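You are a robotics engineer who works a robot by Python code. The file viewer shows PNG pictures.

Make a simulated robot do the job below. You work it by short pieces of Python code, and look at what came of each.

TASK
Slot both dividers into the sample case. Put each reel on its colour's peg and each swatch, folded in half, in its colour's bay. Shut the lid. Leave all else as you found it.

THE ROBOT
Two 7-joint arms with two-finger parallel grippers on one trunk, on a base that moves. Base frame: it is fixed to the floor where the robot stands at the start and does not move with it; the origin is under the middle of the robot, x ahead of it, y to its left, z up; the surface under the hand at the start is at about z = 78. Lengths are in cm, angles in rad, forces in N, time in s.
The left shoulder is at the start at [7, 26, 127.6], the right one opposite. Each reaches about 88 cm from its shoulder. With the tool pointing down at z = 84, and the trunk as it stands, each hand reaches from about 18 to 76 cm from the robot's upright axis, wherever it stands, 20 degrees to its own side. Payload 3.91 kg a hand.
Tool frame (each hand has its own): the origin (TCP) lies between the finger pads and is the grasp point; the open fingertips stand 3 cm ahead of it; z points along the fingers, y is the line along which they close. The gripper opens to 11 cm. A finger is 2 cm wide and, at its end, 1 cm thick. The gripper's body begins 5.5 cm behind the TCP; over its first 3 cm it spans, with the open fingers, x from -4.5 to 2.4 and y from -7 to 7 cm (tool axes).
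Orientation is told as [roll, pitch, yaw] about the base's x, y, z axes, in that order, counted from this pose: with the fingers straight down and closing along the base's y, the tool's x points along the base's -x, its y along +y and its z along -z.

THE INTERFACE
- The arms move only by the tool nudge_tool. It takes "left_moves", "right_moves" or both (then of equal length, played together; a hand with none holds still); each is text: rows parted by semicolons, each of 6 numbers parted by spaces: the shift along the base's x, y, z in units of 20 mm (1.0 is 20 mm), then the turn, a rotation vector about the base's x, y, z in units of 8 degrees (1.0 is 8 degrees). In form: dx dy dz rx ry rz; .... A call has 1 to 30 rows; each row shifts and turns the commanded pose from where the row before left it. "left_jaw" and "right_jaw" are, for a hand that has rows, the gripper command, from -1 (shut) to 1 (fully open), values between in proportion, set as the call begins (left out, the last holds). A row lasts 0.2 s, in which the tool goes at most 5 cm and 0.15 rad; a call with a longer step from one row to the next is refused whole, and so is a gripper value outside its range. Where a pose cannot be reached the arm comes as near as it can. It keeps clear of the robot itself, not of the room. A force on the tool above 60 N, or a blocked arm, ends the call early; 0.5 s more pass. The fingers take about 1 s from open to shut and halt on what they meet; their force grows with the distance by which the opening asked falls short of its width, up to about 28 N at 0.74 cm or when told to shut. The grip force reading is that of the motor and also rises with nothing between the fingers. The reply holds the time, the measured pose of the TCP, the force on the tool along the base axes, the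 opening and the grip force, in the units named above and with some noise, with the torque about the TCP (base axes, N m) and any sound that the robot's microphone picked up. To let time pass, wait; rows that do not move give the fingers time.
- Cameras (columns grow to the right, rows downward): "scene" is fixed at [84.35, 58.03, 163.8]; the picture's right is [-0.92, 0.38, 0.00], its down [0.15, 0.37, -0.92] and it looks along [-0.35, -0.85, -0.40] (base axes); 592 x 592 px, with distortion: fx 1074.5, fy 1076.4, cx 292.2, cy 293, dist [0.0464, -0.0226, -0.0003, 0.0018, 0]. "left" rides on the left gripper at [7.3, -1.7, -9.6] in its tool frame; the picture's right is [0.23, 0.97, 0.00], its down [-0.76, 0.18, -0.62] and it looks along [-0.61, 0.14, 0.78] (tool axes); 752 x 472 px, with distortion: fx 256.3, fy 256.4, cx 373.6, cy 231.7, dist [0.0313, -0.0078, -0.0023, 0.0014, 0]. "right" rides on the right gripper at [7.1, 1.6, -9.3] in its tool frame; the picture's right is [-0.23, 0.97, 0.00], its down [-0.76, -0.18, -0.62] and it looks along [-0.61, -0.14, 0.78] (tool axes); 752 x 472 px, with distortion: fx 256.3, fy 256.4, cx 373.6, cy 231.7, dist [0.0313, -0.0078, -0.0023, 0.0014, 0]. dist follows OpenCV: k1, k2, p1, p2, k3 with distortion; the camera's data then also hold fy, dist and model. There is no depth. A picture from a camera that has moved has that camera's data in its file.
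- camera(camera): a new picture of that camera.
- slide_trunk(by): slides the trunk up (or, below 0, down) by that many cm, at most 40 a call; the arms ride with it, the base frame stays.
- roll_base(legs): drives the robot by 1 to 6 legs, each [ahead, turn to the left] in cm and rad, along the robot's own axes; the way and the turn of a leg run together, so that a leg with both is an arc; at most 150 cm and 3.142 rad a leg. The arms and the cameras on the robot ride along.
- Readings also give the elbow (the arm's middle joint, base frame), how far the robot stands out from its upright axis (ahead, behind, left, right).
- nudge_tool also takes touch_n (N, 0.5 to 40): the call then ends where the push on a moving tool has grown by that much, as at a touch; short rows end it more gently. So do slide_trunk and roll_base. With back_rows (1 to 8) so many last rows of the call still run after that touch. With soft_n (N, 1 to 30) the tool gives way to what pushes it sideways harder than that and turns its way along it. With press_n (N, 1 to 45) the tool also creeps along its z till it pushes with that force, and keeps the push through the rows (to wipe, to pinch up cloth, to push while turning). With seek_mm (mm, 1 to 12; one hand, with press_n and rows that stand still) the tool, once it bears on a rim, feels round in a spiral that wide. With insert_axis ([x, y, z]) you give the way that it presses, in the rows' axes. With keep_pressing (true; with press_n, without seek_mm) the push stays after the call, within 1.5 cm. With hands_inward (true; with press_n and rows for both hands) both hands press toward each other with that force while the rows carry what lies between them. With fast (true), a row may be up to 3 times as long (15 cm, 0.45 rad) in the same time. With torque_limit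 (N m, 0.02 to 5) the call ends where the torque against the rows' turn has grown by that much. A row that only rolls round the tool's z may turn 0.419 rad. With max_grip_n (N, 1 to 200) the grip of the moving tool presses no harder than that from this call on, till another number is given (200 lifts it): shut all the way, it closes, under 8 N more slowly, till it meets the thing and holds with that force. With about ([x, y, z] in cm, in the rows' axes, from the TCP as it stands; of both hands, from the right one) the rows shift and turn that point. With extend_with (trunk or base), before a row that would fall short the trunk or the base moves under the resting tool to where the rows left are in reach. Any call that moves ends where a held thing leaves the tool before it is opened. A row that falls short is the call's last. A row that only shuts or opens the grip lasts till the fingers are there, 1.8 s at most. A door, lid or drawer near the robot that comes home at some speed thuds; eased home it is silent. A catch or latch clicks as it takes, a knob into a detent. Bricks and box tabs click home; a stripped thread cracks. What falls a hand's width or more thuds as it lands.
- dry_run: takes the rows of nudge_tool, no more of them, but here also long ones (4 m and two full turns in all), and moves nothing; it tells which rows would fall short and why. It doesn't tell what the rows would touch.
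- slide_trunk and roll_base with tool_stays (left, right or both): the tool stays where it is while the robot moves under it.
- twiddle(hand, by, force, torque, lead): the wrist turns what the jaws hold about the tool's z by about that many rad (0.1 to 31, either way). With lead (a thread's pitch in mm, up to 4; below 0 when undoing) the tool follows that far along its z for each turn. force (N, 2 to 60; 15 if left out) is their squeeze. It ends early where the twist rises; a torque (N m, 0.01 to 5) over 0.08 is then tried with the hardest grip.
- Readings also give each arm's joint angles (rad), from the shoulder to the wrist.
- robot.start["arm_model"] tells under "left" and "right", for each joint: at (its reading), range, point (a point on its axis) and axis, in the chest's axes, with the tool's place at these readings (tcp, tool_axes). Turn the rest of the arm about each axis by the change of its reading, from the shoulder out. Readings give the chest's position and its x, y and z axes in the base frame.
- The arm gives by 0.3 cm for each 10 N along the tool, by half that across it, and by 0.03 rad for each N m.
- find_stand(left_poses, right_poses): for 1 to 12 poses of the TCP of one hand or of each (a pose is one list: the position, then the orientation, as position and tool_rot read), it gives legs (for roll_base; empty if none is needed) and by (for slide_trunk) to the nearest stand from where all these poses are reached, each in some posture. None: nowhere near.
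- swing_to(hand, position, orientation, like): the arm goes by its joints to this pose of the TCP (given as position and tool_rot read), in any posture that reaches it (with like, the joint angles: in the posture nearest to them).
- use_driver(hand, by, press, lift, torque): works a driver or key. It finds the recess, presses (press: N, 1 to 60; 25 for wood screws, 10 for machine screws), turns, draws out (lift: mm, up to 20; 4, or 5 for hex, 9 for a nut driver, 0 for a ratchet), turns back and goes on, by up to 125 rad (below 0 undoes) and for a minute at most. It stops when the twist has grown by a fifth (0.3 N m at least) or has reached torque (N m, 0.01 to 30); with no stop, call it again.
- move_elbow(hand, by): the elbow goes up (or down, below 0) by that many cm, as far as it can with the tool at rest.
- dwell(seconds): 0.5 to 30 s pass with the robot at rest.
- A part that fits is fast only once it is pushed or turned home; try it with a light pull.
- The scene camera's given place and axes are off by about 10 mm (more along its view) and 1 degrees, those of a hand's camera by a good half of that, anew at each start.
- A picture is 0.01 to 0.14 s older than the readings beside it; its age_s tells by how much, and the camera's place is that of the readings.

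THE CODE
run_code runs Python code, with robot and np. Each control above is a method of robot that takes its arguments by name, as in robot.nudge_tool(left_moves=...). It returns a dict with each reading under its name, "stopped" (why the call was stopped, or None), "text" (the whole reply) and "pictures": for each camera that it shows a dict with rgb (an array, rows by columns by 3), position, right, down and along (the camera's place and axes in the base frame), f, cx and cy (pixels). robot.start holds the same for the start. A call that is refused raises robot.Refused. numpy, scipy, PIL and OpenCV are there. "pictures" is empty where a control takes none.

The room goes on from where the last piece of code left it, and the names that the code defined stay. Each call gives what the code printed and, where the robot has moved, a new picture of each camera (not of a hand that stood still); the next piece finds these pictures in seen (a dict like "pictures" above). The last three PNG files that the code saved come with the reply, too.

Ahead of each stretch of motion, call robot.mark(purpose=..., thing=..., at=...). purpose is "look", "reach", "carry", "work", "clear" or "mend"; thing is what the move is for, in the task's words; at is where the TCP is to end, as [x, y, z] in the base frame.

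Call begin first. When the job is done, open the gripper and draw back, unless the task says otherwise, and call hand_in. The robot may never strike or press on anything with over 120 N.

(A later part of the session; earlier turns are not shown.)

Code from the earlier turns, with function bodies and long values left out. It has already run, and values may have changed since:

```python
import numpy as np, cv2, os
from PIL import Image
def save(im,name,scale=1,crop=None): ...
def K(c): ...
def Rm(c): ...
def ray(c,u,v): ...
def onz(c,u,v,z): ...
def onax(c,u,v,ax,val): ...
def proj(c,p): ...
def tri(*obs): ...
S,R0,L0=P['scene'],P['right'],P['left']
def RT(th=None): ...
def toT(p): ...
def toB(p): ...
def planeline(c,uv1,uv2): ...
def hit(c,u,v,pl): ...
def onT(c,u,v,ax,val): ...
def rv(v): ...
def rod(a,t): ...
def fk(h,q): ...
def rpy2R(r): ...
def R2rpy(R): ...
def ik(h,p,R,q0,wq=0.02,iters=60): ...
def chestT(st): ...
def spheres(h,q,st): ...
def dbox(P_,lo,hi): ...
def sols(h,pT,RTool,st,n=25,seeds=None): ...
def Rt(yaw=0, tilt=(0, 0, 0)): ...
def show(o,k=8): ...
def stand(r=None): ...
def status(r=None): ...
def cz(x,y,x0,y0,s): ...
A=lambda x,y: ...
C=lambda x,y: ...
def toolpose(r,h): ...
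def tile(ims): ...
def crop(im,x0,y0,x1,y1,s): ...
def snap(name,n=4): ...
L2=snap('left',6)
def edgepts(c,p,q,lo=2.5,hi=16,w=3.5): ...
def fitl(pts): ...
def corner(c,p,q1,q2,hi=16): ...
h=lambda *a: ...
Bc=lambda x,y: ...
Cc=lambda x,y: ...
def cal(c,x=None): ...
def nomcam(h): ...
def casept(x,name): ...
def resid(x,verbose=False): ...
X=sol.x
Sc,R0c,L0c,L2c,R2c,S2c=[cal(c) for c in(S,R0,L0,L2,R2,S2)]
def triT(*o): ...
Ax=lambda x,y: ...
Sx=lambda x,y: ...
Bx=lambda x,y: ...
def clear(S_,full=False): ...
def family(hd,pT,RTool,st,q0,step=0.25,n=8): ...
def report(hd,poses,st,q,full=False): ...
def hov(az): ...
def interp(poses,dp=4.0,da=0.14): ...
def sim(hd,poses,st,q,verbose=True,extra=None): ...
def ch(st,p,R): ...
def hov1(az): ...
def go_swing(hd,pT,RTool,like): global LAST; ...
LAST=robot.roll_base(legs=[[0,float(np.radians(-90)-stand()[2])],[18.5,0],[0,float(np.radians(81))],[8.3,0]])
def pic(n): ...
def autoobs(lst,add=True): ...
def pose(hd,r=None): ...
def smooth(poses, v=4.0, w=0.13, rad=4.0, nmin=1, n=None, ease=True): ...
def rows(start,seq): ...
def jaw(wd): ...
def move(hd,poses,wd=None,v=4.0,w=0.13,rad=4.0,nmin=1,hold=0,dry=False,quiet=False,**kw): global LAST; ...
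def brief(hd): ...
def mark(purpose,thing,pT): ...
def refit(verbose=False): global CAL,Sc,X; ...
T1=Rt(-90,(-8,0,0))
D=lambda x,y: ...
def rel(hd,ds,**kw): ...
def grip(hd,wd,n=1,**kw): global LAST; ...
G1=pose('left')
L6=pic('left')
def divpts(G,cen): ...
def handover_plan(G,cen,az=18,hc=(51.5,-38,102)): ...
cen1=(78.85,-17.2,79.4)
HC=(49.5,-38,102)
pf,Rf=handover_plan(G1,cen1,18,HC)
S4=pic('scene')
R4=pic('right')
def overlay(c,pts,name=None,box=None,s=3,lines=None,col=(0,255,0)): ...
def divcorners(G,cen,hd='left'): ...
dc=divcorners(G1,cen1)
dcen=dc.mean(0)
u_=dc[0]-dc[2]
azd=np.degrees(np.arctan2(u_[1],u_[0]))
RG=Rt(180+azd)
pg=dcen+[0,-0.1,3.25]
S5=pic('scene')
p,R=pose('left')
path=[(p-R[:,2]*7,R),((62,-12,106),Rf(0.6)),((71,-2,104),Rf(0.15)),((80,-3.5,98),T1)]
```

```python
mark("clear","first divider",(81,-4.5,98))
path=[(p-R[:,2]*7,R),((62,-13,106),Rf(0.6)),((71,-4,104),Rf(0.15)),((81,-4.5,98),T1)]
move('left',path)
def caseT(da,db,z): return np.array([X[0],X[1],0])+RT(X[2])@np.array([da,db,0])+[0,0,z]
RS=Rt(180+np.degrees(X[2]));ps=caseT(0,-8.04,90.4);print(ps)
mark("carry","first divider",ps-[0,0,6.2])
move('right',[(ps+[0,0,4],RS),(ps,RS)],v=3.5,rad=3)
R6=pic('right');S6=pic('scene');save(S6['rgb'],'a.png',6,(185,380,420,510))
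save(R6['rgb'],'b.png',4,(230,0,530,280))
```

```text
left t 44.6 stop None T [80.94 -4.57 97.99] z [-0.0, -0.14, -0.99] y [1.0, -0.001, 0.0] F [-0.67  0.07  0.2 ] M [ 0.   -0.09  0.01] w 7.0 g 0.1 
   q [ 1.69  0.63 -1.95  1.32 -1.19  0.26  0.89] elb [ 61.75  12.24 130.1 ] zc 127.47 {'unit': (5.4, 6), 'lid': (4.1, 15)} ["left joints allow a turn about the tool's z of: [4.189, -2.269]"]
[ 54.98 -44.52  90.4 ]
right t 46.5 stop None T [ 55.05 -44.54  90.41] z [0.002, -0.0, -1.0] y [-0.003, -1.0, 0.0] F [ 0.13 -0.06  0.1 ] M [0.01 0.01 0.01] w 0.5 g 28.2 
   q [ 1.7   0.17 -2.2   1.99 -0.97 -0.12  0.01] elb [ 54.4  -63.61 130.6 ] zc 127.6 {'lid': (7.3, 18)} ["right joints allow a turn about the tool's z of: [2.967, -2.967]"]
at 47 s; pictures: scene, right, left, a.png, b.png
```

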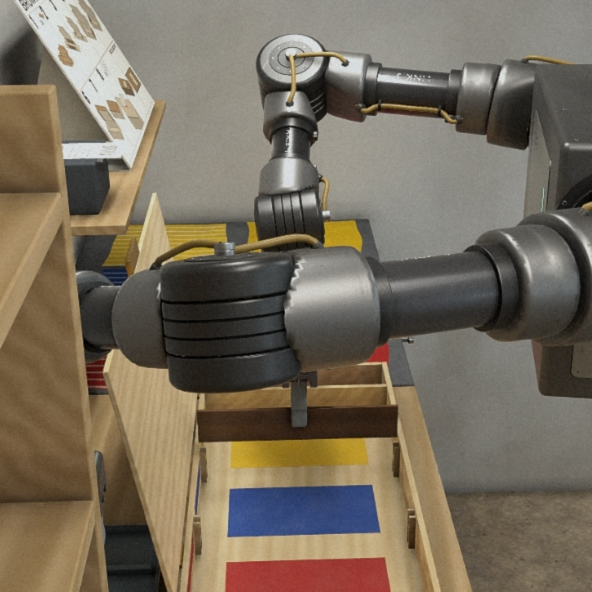

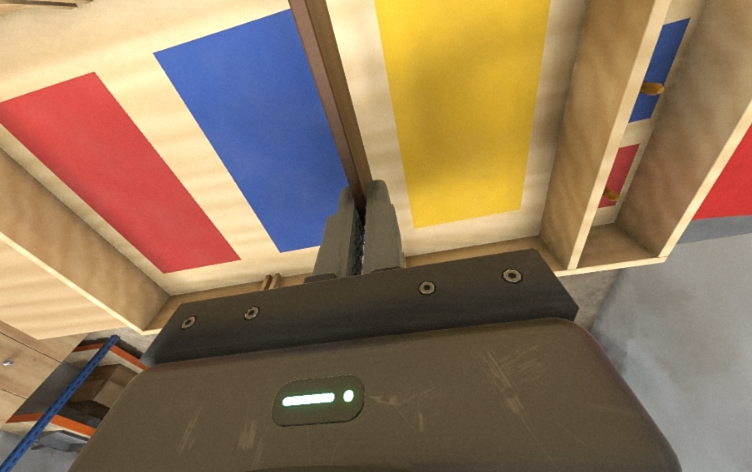

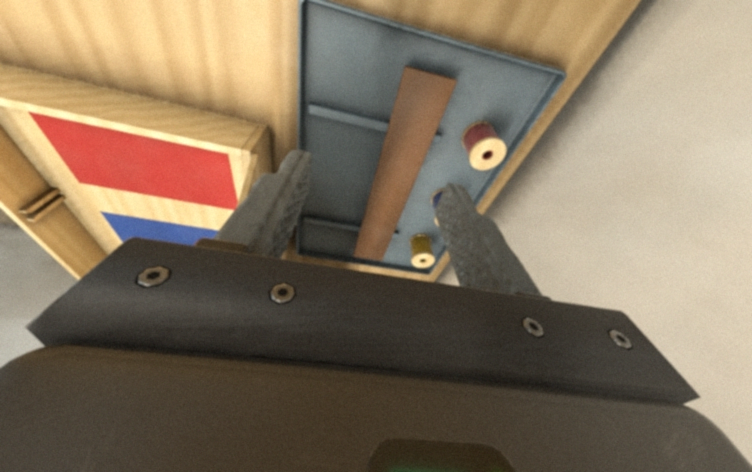

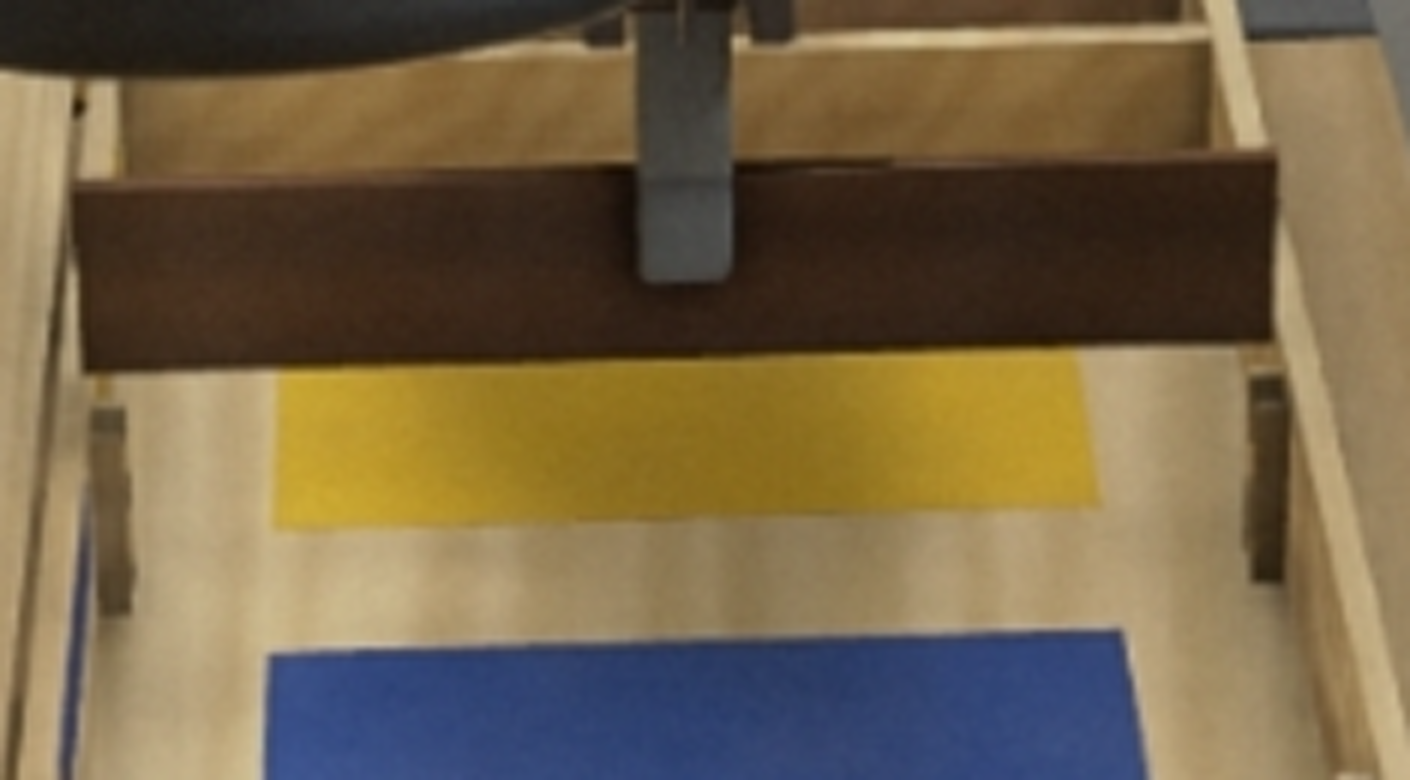

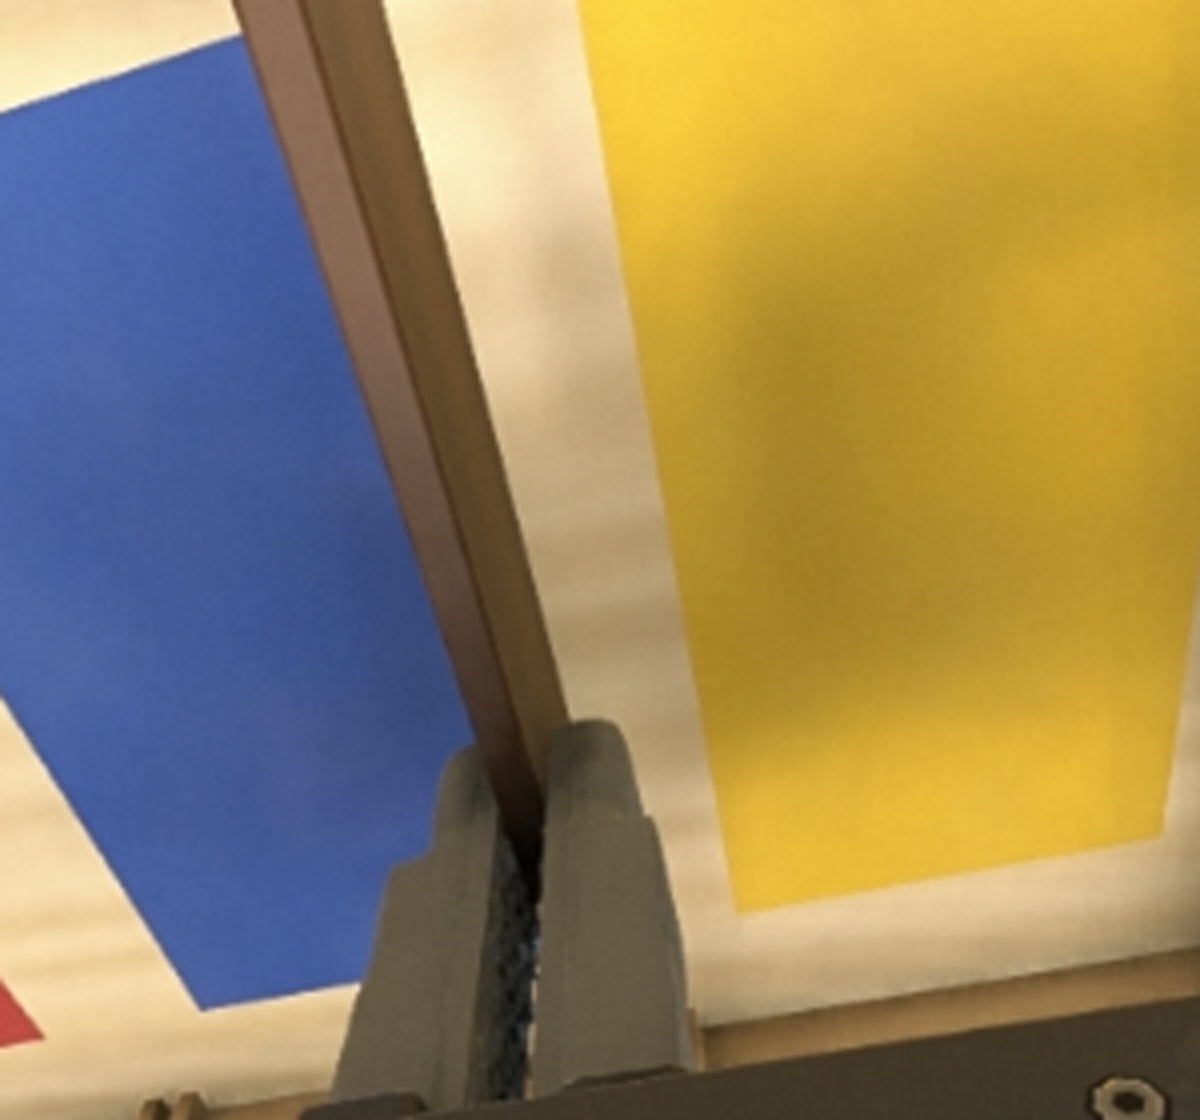

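```python
autoobs([(R6,'r','NL NR FR'),(R6,'b','NL FL'),(R6,'y','NL NR')]);refit()
def inCase(p): return RT(X[2]).T@(np.array(p)-[X[0],X[1],0])
E=lambda x,y:cz(x,y,185,380,6)
def divscene(c,b,guess):
    q={k:np.array(v,float) for k,v in guess.items()}
    for k,(k1,k2) in dict(BF=('BN','TF'),BN=('BF','TN'),TF=('TN','BF'),TN=('TF','BN')).items():
        print(k,inCase(onT(Sc,*q[k],1,b)),inCase(onT(Sc,*corner(c,q[k],q[k1],q[k2],12),1,b)))
divscene(S6,-44.54+0.25,dict(BF=E(85,372),BN=E(1271,340),TF=E(73,187),TN=E(1277,157)))
for p in [(110,357),(1006,331)]: print('floor corner',inCase(onT(Sc,*Sx(*p),2,78.4)))
for p in [(90,487),(90,513),(1056,461),(1060,486)]: print('guide',inCase(onT(Sc,*Sx(*p),2,83.3)))
for p in [(103,195),(1008,172),(76,513),(1076,486)]: print('wall',inCase(onT(Sc,*Sx(*p),2,83.8)))
R6c=cal(R6);F=lambda x,y:cz(x,y,230,0,4)
for p in [(234,0),(300,0),(470,740),(528,740)]:print(inCase(onT(R6c,*F(*p),2,89.55)))
for p in [(382,0),(568,720)]:print(inCase(onT(R6c,*F(*p),2,84.55)))
print(inCase(pose('right')[0]),inCase(toT(R6c['position'])))
```

```text
right rNL [163.14 273.07] [1.25 0.02]
right rNR [241.1  258.96] [ 1.12 -0.2 ]
right rFR [93.77 70.82] [1.66 2.26]
right bNL [279.47 252.1 ] [ 0.25 -0.04]
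right bFL [151.88  52.46] [0.26 2.78]
right yNL [413.68 228.25] [0.09 0.29]
right yNR [519.65 208.65] [-0.41  0.01]
case [ 54.99 -36.47  -0.    78.47  19.89  10.93  16.07] yaw -0.22 rms 0.46
[[-0.14  0.42  0.83  0.08 -0.09  0.63]
 [ 0.62  0.2  -1.41  0.47 -0.65  0.03]
 [-0.39  0.06 -0.41 -0.21 -0.46  0.8 ]]
BF [13.99 -7.77 84.78] [14.07 -7.77 84.72]
BN [-13.55  -7.87  84.66] [-13.61  -7.87  84.55]
TF [14.02 -7.77 89.69] [14.12 -7.77 90.1 ]
TN [-13.58  -7.87  89.53] [-13.6   -7.87  89.83]
floor corner [ 13.93 -24.1   78.4 ]
floor corner [-13.96 -24.13  78.4 ]
guide [13.58 -8.71 83.3 ]
guide [13.51 -7.36 83.3 ]
guide [-13.58  -8.62  83.3 ]
guide [-13.54  -7.31  83.3 ]
wall [ 13.91 -24.66  83.8 ]
wall [-13.97 -24.53  83.8 ]
wall [13.84 -6.58 83.8 ]
wall [-13.88  -6.49  83.8 ]
[ 8.98 -7.81 89.55]
[ 8.85 -8.34 89.55]
[ 2.1  -7.72 89.55]
[ 1.93 -8.43 89.55]
[ 9.18 -8.35 84.55]
[-0.31 -8.31 84.55]
[ 0.09 -8.07 90.41] [  7.6  -10.5  101.07]
at 47 s; pictures: none, as the robot has not moved
```

```python
mark("work","first divider",caseT(-0.14,-8.04,84.1))
rel('right',[(-0.23,0.02,-0.5),(-0.23,0.02,-6.6)],v=0.6,rad=0.3,touch_n=8)
S7=pic('scene');save(S7['rgb'],'a.png',6,(185,380,420,510))
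```

```text
right t 50.0 stop stopped in row 13 (right hand): the force on the tool changed by as much as was asked; the commanded pose now lies on the row's line, as far along as the tool got T [ 54.78 -44.5   84.24] z [0.002, -0.0, -1.0] y [-0.003, -1.0, 0.0] F [-0.43 -0.27  0.4 ] M [ 0.03 -0.03  0.02] w 0.5 g 27.9 
   q [ 1.53  0.18 -2.19  1.88 -0.97 -0.22 -0.09] elb [ 54.43 -63.71 124.3 ] zc 127.54 {'case': (5.4, 17), 'lid': (6.5, 18)} ["right joints allow a turn about the tool's z of: [3.142, -2.967]", "stopped in row 13 (right hand): the force on the tool changed by as much as was asked; the commanded pose now lies on the row's line, as far along as the tool got"]
at 50 s; pictures: scene, right, a.png
```

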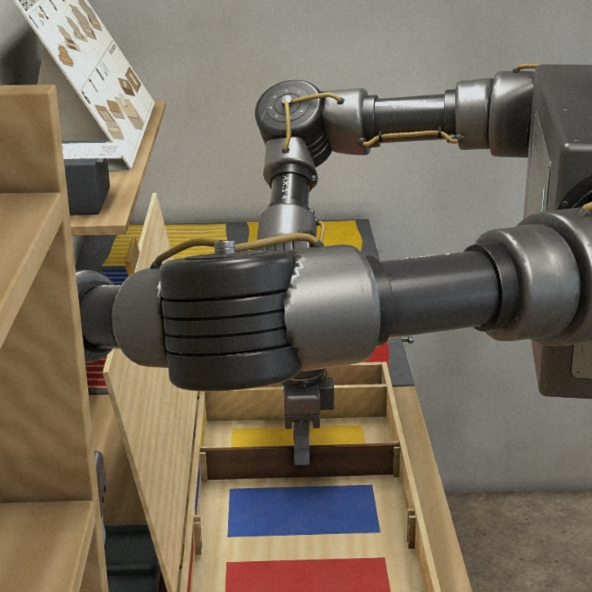

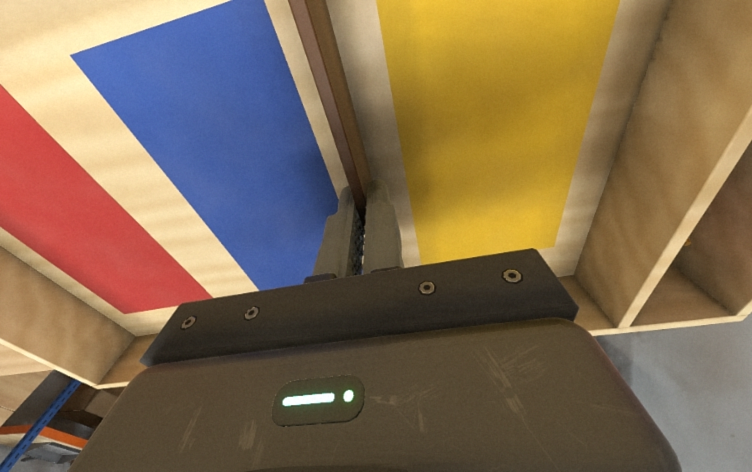

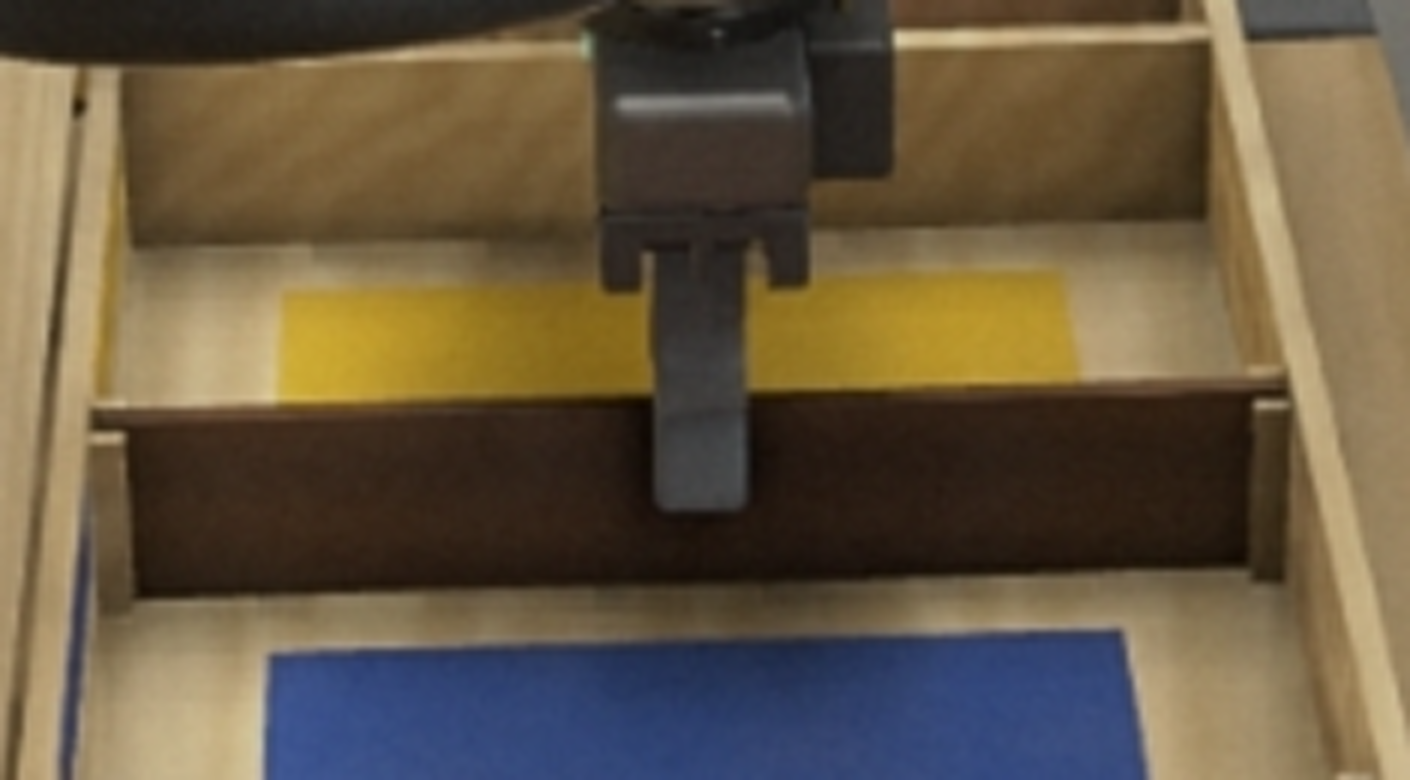

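```python
for p in [(135,598),(1250,566),(110,424),(1270,391)]: print(inCase(onT(Sc,*E(*p),1,-44.27)))
mark("clear","first divider",(52,-54,112))
grip('right',3.2)
p,R=pose('right')
move('right',[(p+[0,0,8],R),((51.5,-54,112),Rt(198))],v=4.5)
L7=pic('left');L7c=cal(L7);save(L7['rgb'],'a.png',5,(320,40,540,290))
```

```text
[13.13 -7.75 78.59]
[-13.18  -7.85  78.5 ]
[13.48 -7.75 83.37]
[-13.55  -7.85  83.3 ]
right t 50.7 stop None T [ 54.8  -44.5   84.22] z [0.002, -0.0, -1.0] y [-0.003, -1.0, 0.0] F [-0.21 -0.29  0.  ] M [ 0.04 -0.03  0.01] w 3.2 g 0.0 
   q [ 1.53  0.18 -2.19  1.88 -0.97 -0.22 -0.09] elb [ 54.43 -63.71 124.2 ] zc 127.54 {'case': (5.4, 17), 'lid': (6.5, 18)} ["right joints allow a turn about the tool's z of: [3.142, -2.967]"]
right t 52.9 stop None T [ 51.44 -53.98 112.03] z [0.002, 0.003, -1.0] y [0.306, -0.952, -0.002] F [-0.12 -0.26 -0.3 ] M [ 0.04 -0.02  0.01] w 3.2 g 0.0 
   q [ 2.19  0.56 -1.99  2.33 -1.16  0.33 -0.32] elb [ 42.79 -75.36 146.09] zc 127.59 {} ["right joints allow a turn about the tool's z of: [3.316, -2.618]"]
at 53 s; pictures: scene, right, a.png
```

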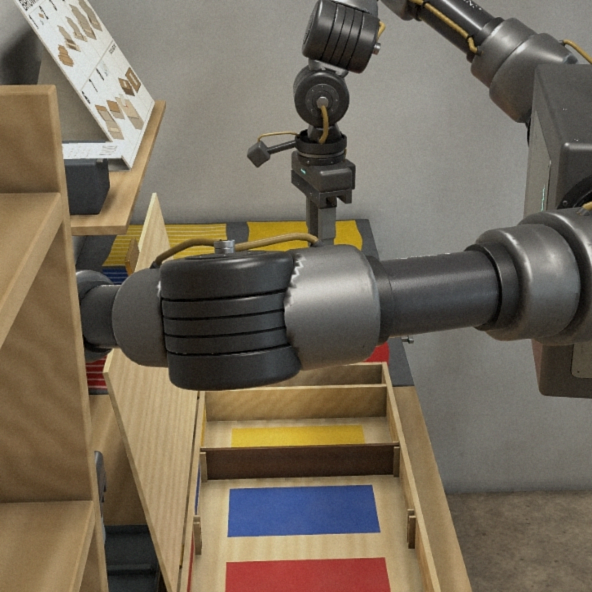

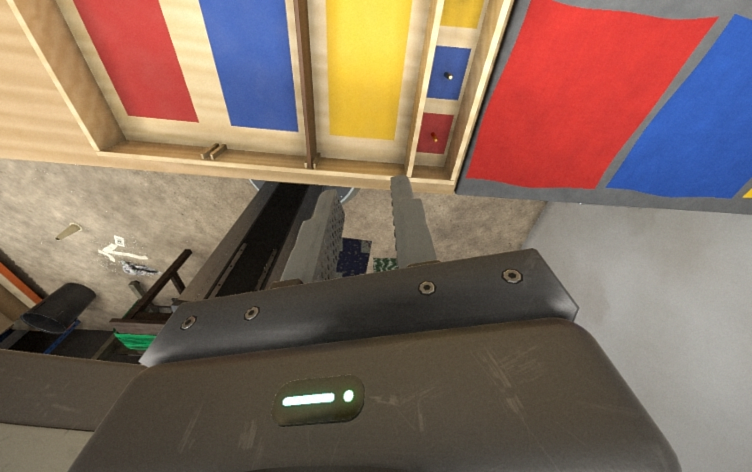

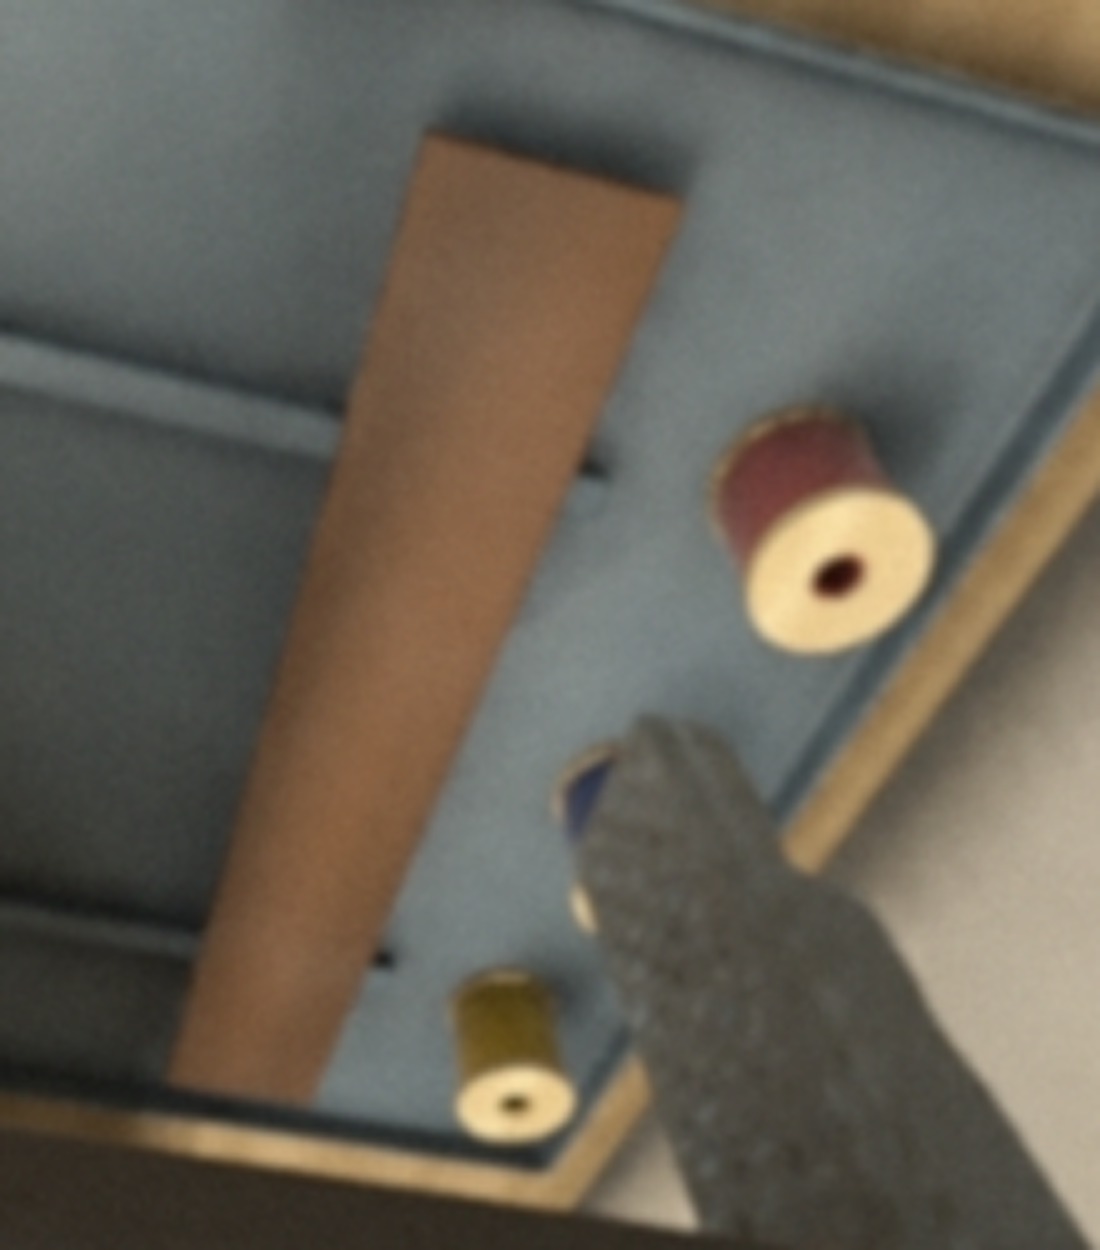

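```python
G=lambda x,y:cz(x,y,320,40,5)
for p in [(425,137),(683,205),(167,1085),(312,1103)]: print(onT(L7c,*G(*p),2,79.65))
L6c=cal(L6);L2c=cal(L2)
print('red',triT((L7c,*G(838,577)),(L6c,*D(1227,626)),(L2c,*A(827,626))),'yellow',triT((L7c,*G(515,1104)),(L2c,*A(483,1044))))
mark("reach","second divider",(85.35,-4.95,81.65))
move('left',[((85.35,-4.95,88),T1),((85.35,-4.95,81.65),T1)],v=3,rad=2)
```

```text
[82.99 -2.9  79.65]
[87.9  -2.91 79.65]
[ 82.82 -30.88  79.65]
[ 87.76 -30.67  79.65]
red (array([93.2 , -7.9 , 82.12]), [0.03, 0.05, 0.03]) yellow (array([ 92.99, -26.  ,  82.2 ]), [0.03, 0.03])
left t 54.6 stop None T [85.31 -5.01 81.65] z [-0.0, -0.14, -0.99] y [1.0, -0.003, 0.0] F [ 0.26 -0.12 -0.1 ] M [0.02 0.03 0.  ] w 7.0 g 0.0 
   q [ 1.35  0.34 -2.08  0.65 -0.94  0.43  0.64] elb [ 63.21   2.1  118.2 ] zc 127.59 {'wall': (7.7, 17), 'lid': (4.6, 10)} ["left joints allow a turn about the tool's z of: [4.014, -2.793]"]
at 55 s; pictures: scene, left
```

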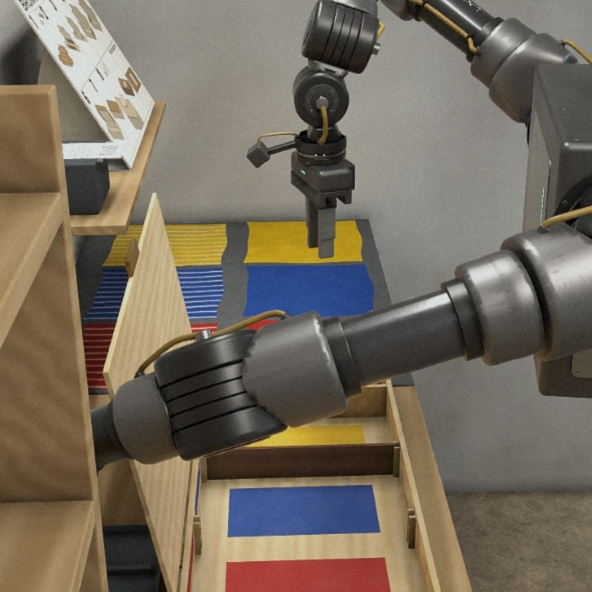

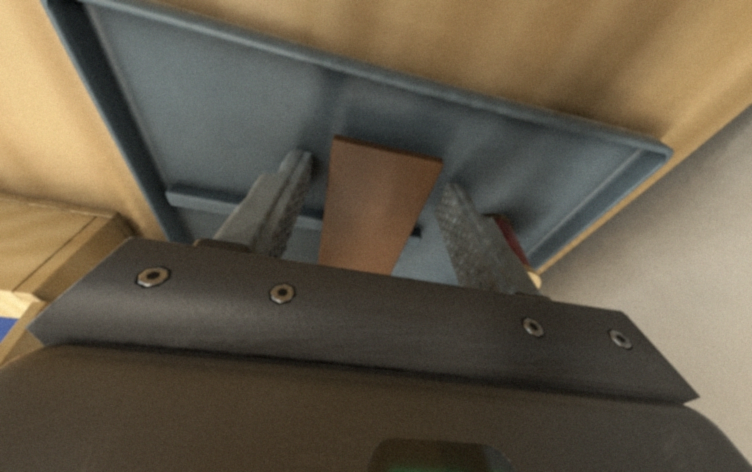

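```python
grip('left',0);G2=pose('left');cen2=(G2[0][0],-16.72,79.4)
pf,Rf=handover_plan(G2,cen2,18,HC)
mark("carry","second divider",pf)
path=[((85.3,-5,90),Rf(0)),((83.5,-5.3,106),Rf(0)),((83,-6,119.5),Rf(0.06)),((73,-14,121.5),Rf(0.35)),((63,-26,115),Rf(0.72)),(pf,Rf(1))]
q=sim('left',[pose('left')]+smooth([pose('left')]+path),stand(),LAST['left_joint angles'],False,extra=divpts(G2,cen2))
assert 4.7<LAST['left_grip_width']<5.1
move('left',path)
S8=pic('scene');dc=divcorners(G2,cen2);print(dc);overlay(S8,dc,'a.png',(225,300,460,400),6);
```

```text
left t 55.7 stop None T [85.35 -4.99 81.68] z [-0.0, -0.14, -0.99] y [1.0, -0.003, 0.0] F [-0.3  -0.33  0.7 ] M [ 0.02 -0.    0.01] w 4.9 g 27.8 
   q [ 1.35  0.34 -2.09  0.64 -0.94  0.43  0.64] elb [ 63.25   2.01 118.2 ] zc 127.59 {'wall': (7.7, 17), 'lid': (4.5, 10)} ["left joints allow a turn about the tool's z of: [4.014, -2.793]"]
worst {'table': (3.3, 19, 0), 'wall': (7.7, 17, 0), 'lid': (3.5, 19, 8), 'unit': (6.8, 6, 5)}
left t 61.2 stop None T [ 59.89 -32.19 102.03] z [0.176, -0.984, -0.002] y [0.0, -0.002, 1.0] F [0.83 0.63 0.  ] M [ 0.11 -0.04 -0.1 ] w 4.9 g 27.9 
   q [ 0.91  0.73 -1.67  2.07  0.3  -0.03 -0.69] elb [ 53.92  16.56 108.8 ] zc 127.6 {'lid': (4.3, 18)} ["left joints allow a turn about the tool's z of: [2.269, -3.665]"]
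[[ 62.61 -33.49 104.52]
 [ 62.59 -33.48  99.52]
 [ 36.19 -42.14 104.6 ]
 [ 36.17 -42.14  99.6 ]]
at 61 s; pictures: scene, left, a.png
```

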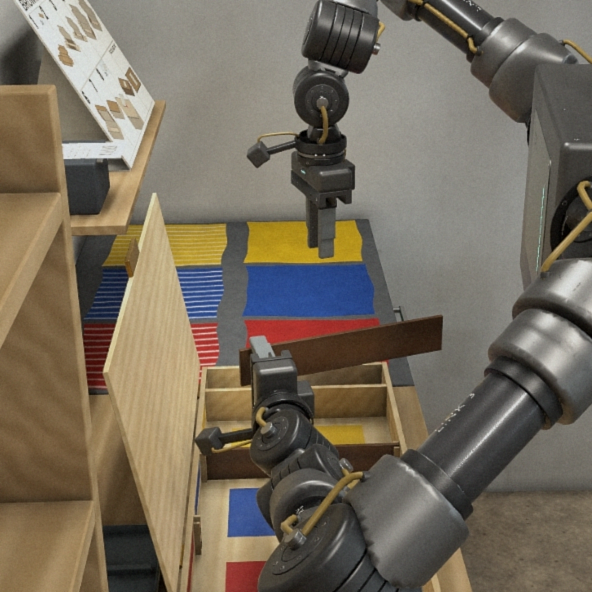

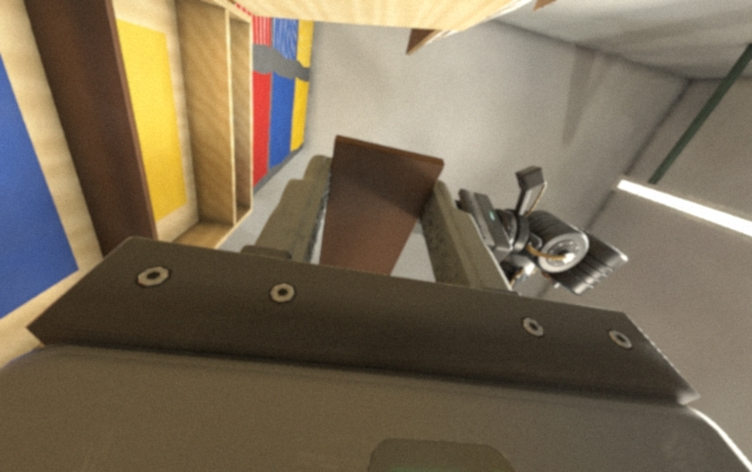

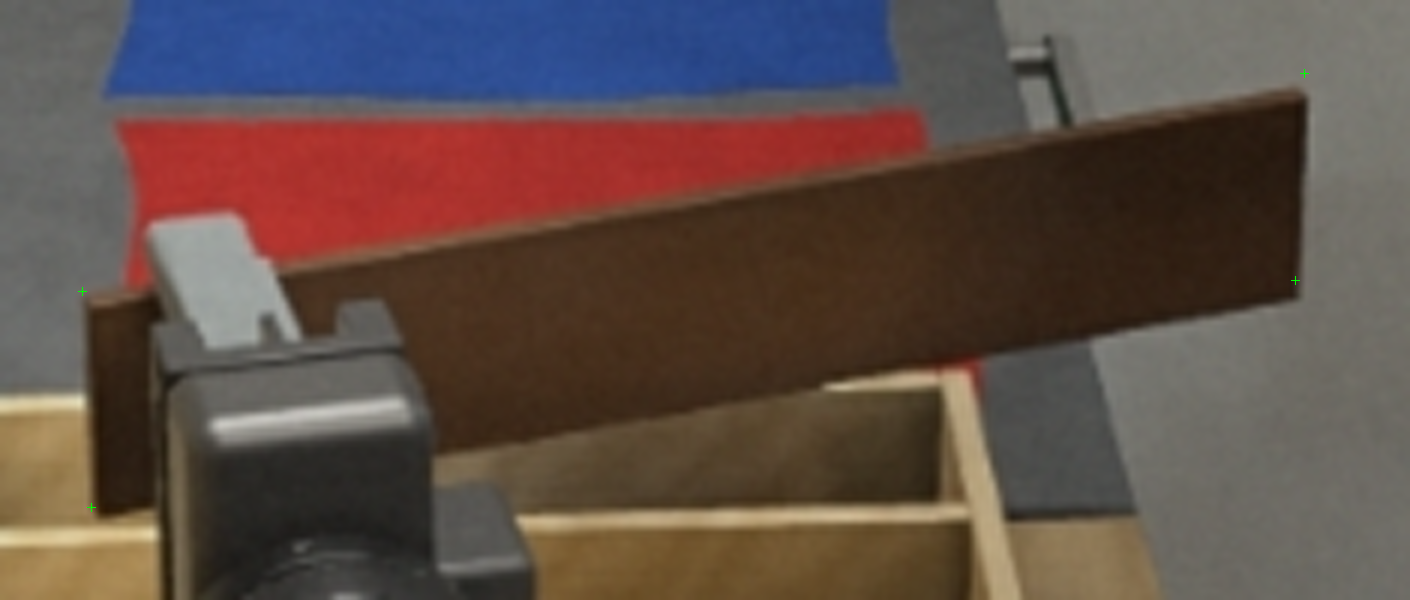

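```python
dcen=dc.mean(0);u_=dc[0]-dc[2];azd=np.degrees(np.arctan2(u_[1],u_[0]))
RG=Rt(180+azd);pg=dcen+[-0.03,0.1,3.15]
mark("reach","second divider",pg)
move('right',[(pg+[0,-1,6.5],RG),(pg,RG)],v=3.5,rad=3)
grip('right',0)
assert 0.3<LAST['right_grip_width']<0.7
mark("clear","second divider",(58,-22,103))
grip('left',7.0)
nc=cal(nomcam('left'))
for uv in [(27,327),(698,399),(130,237),(625,311)]: print(onax(nc,*uv,0,2.35))
print('lid', triT((Sc,*h(215,745)),(cal(L0),*h(5,532))), triT((cal(L6),*D(50,640)),(cal(L2),*Cc(935,672))))
for nm,c,pp in(('L6',L6,(D(20,632),D(50,640))),):
    for p in pp: print(onT(cal(c),*p,1,-12))
```

```text
right t 63.3 stop None T [ 49.41 -37.69 105.2 ] z [-0.005, -0.002, -1.0] y [0.315, -0.949, 0.0] F [ 0.16 -0.15 -0.1 ] M [0.02 0.02 0.01] w 3.2 g 0.2 
   q [ 2.01  0.06 -1.92  2.26 -1.05  0.15  0.11] elb [ 52.46 -58.47 142.8 ] zc 127.57 {} ["right joints allow a turn about the tool's z of: [2.793, -2.967]"]
right t 64.0 stop None T [ 49.4  -37.73 105.2 ] z [-0.005, -0.002, -1.0] y [0.313, -0.95, -0.0] F [-0.01 -0.54 -0.2 ] M [ 0.02  0.01 -0.01] w 0.5 g 27.9 
   q [ 2.01  0.06 -1.92  2.26 -1.05  0.15  0.11] elb [ 52.4 -58.6 142.7] zc 127.57 {} ["right joints allow a turn about the tool's z of: [2.793, -2.967]"]
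left t 64.8 stop None T [ 59.97 -32.18 102.02] z [0.175, -0.985, -0.002] y [0.0, -0.002, 1.0] F [0.34 0.23 0.  ] M [ 0.01 -0.01 -0.04] w 7.0 g 0.1 
   q [ 0.91  0.73 -1.67  2.06  0.3  -0.03 -0.69] elb [ 53.92  16.56 108.8 ] zc 127.57 {'lid': (4.2, 18)} ["left joints allow a turn about the tool's z of: [2.269, -3.665]"]
[ 2.35 -5.34 -7.28]
[ 2.35  5.26 -7.34]
[ 2.35 -5.35 -5.47]
[ 2.35  5.41 -5.46]
lid (array([ 75.22, -11.94, 113.3 ]), [0.18, 0.18]) (array([ 70.85, -11.86,  84.15]), [0.03, 0.03])
[ 70.24 -12.    83.97]
[ 70.8  -12.    84.04]
at 65 s; pictures: scene, right, left
```

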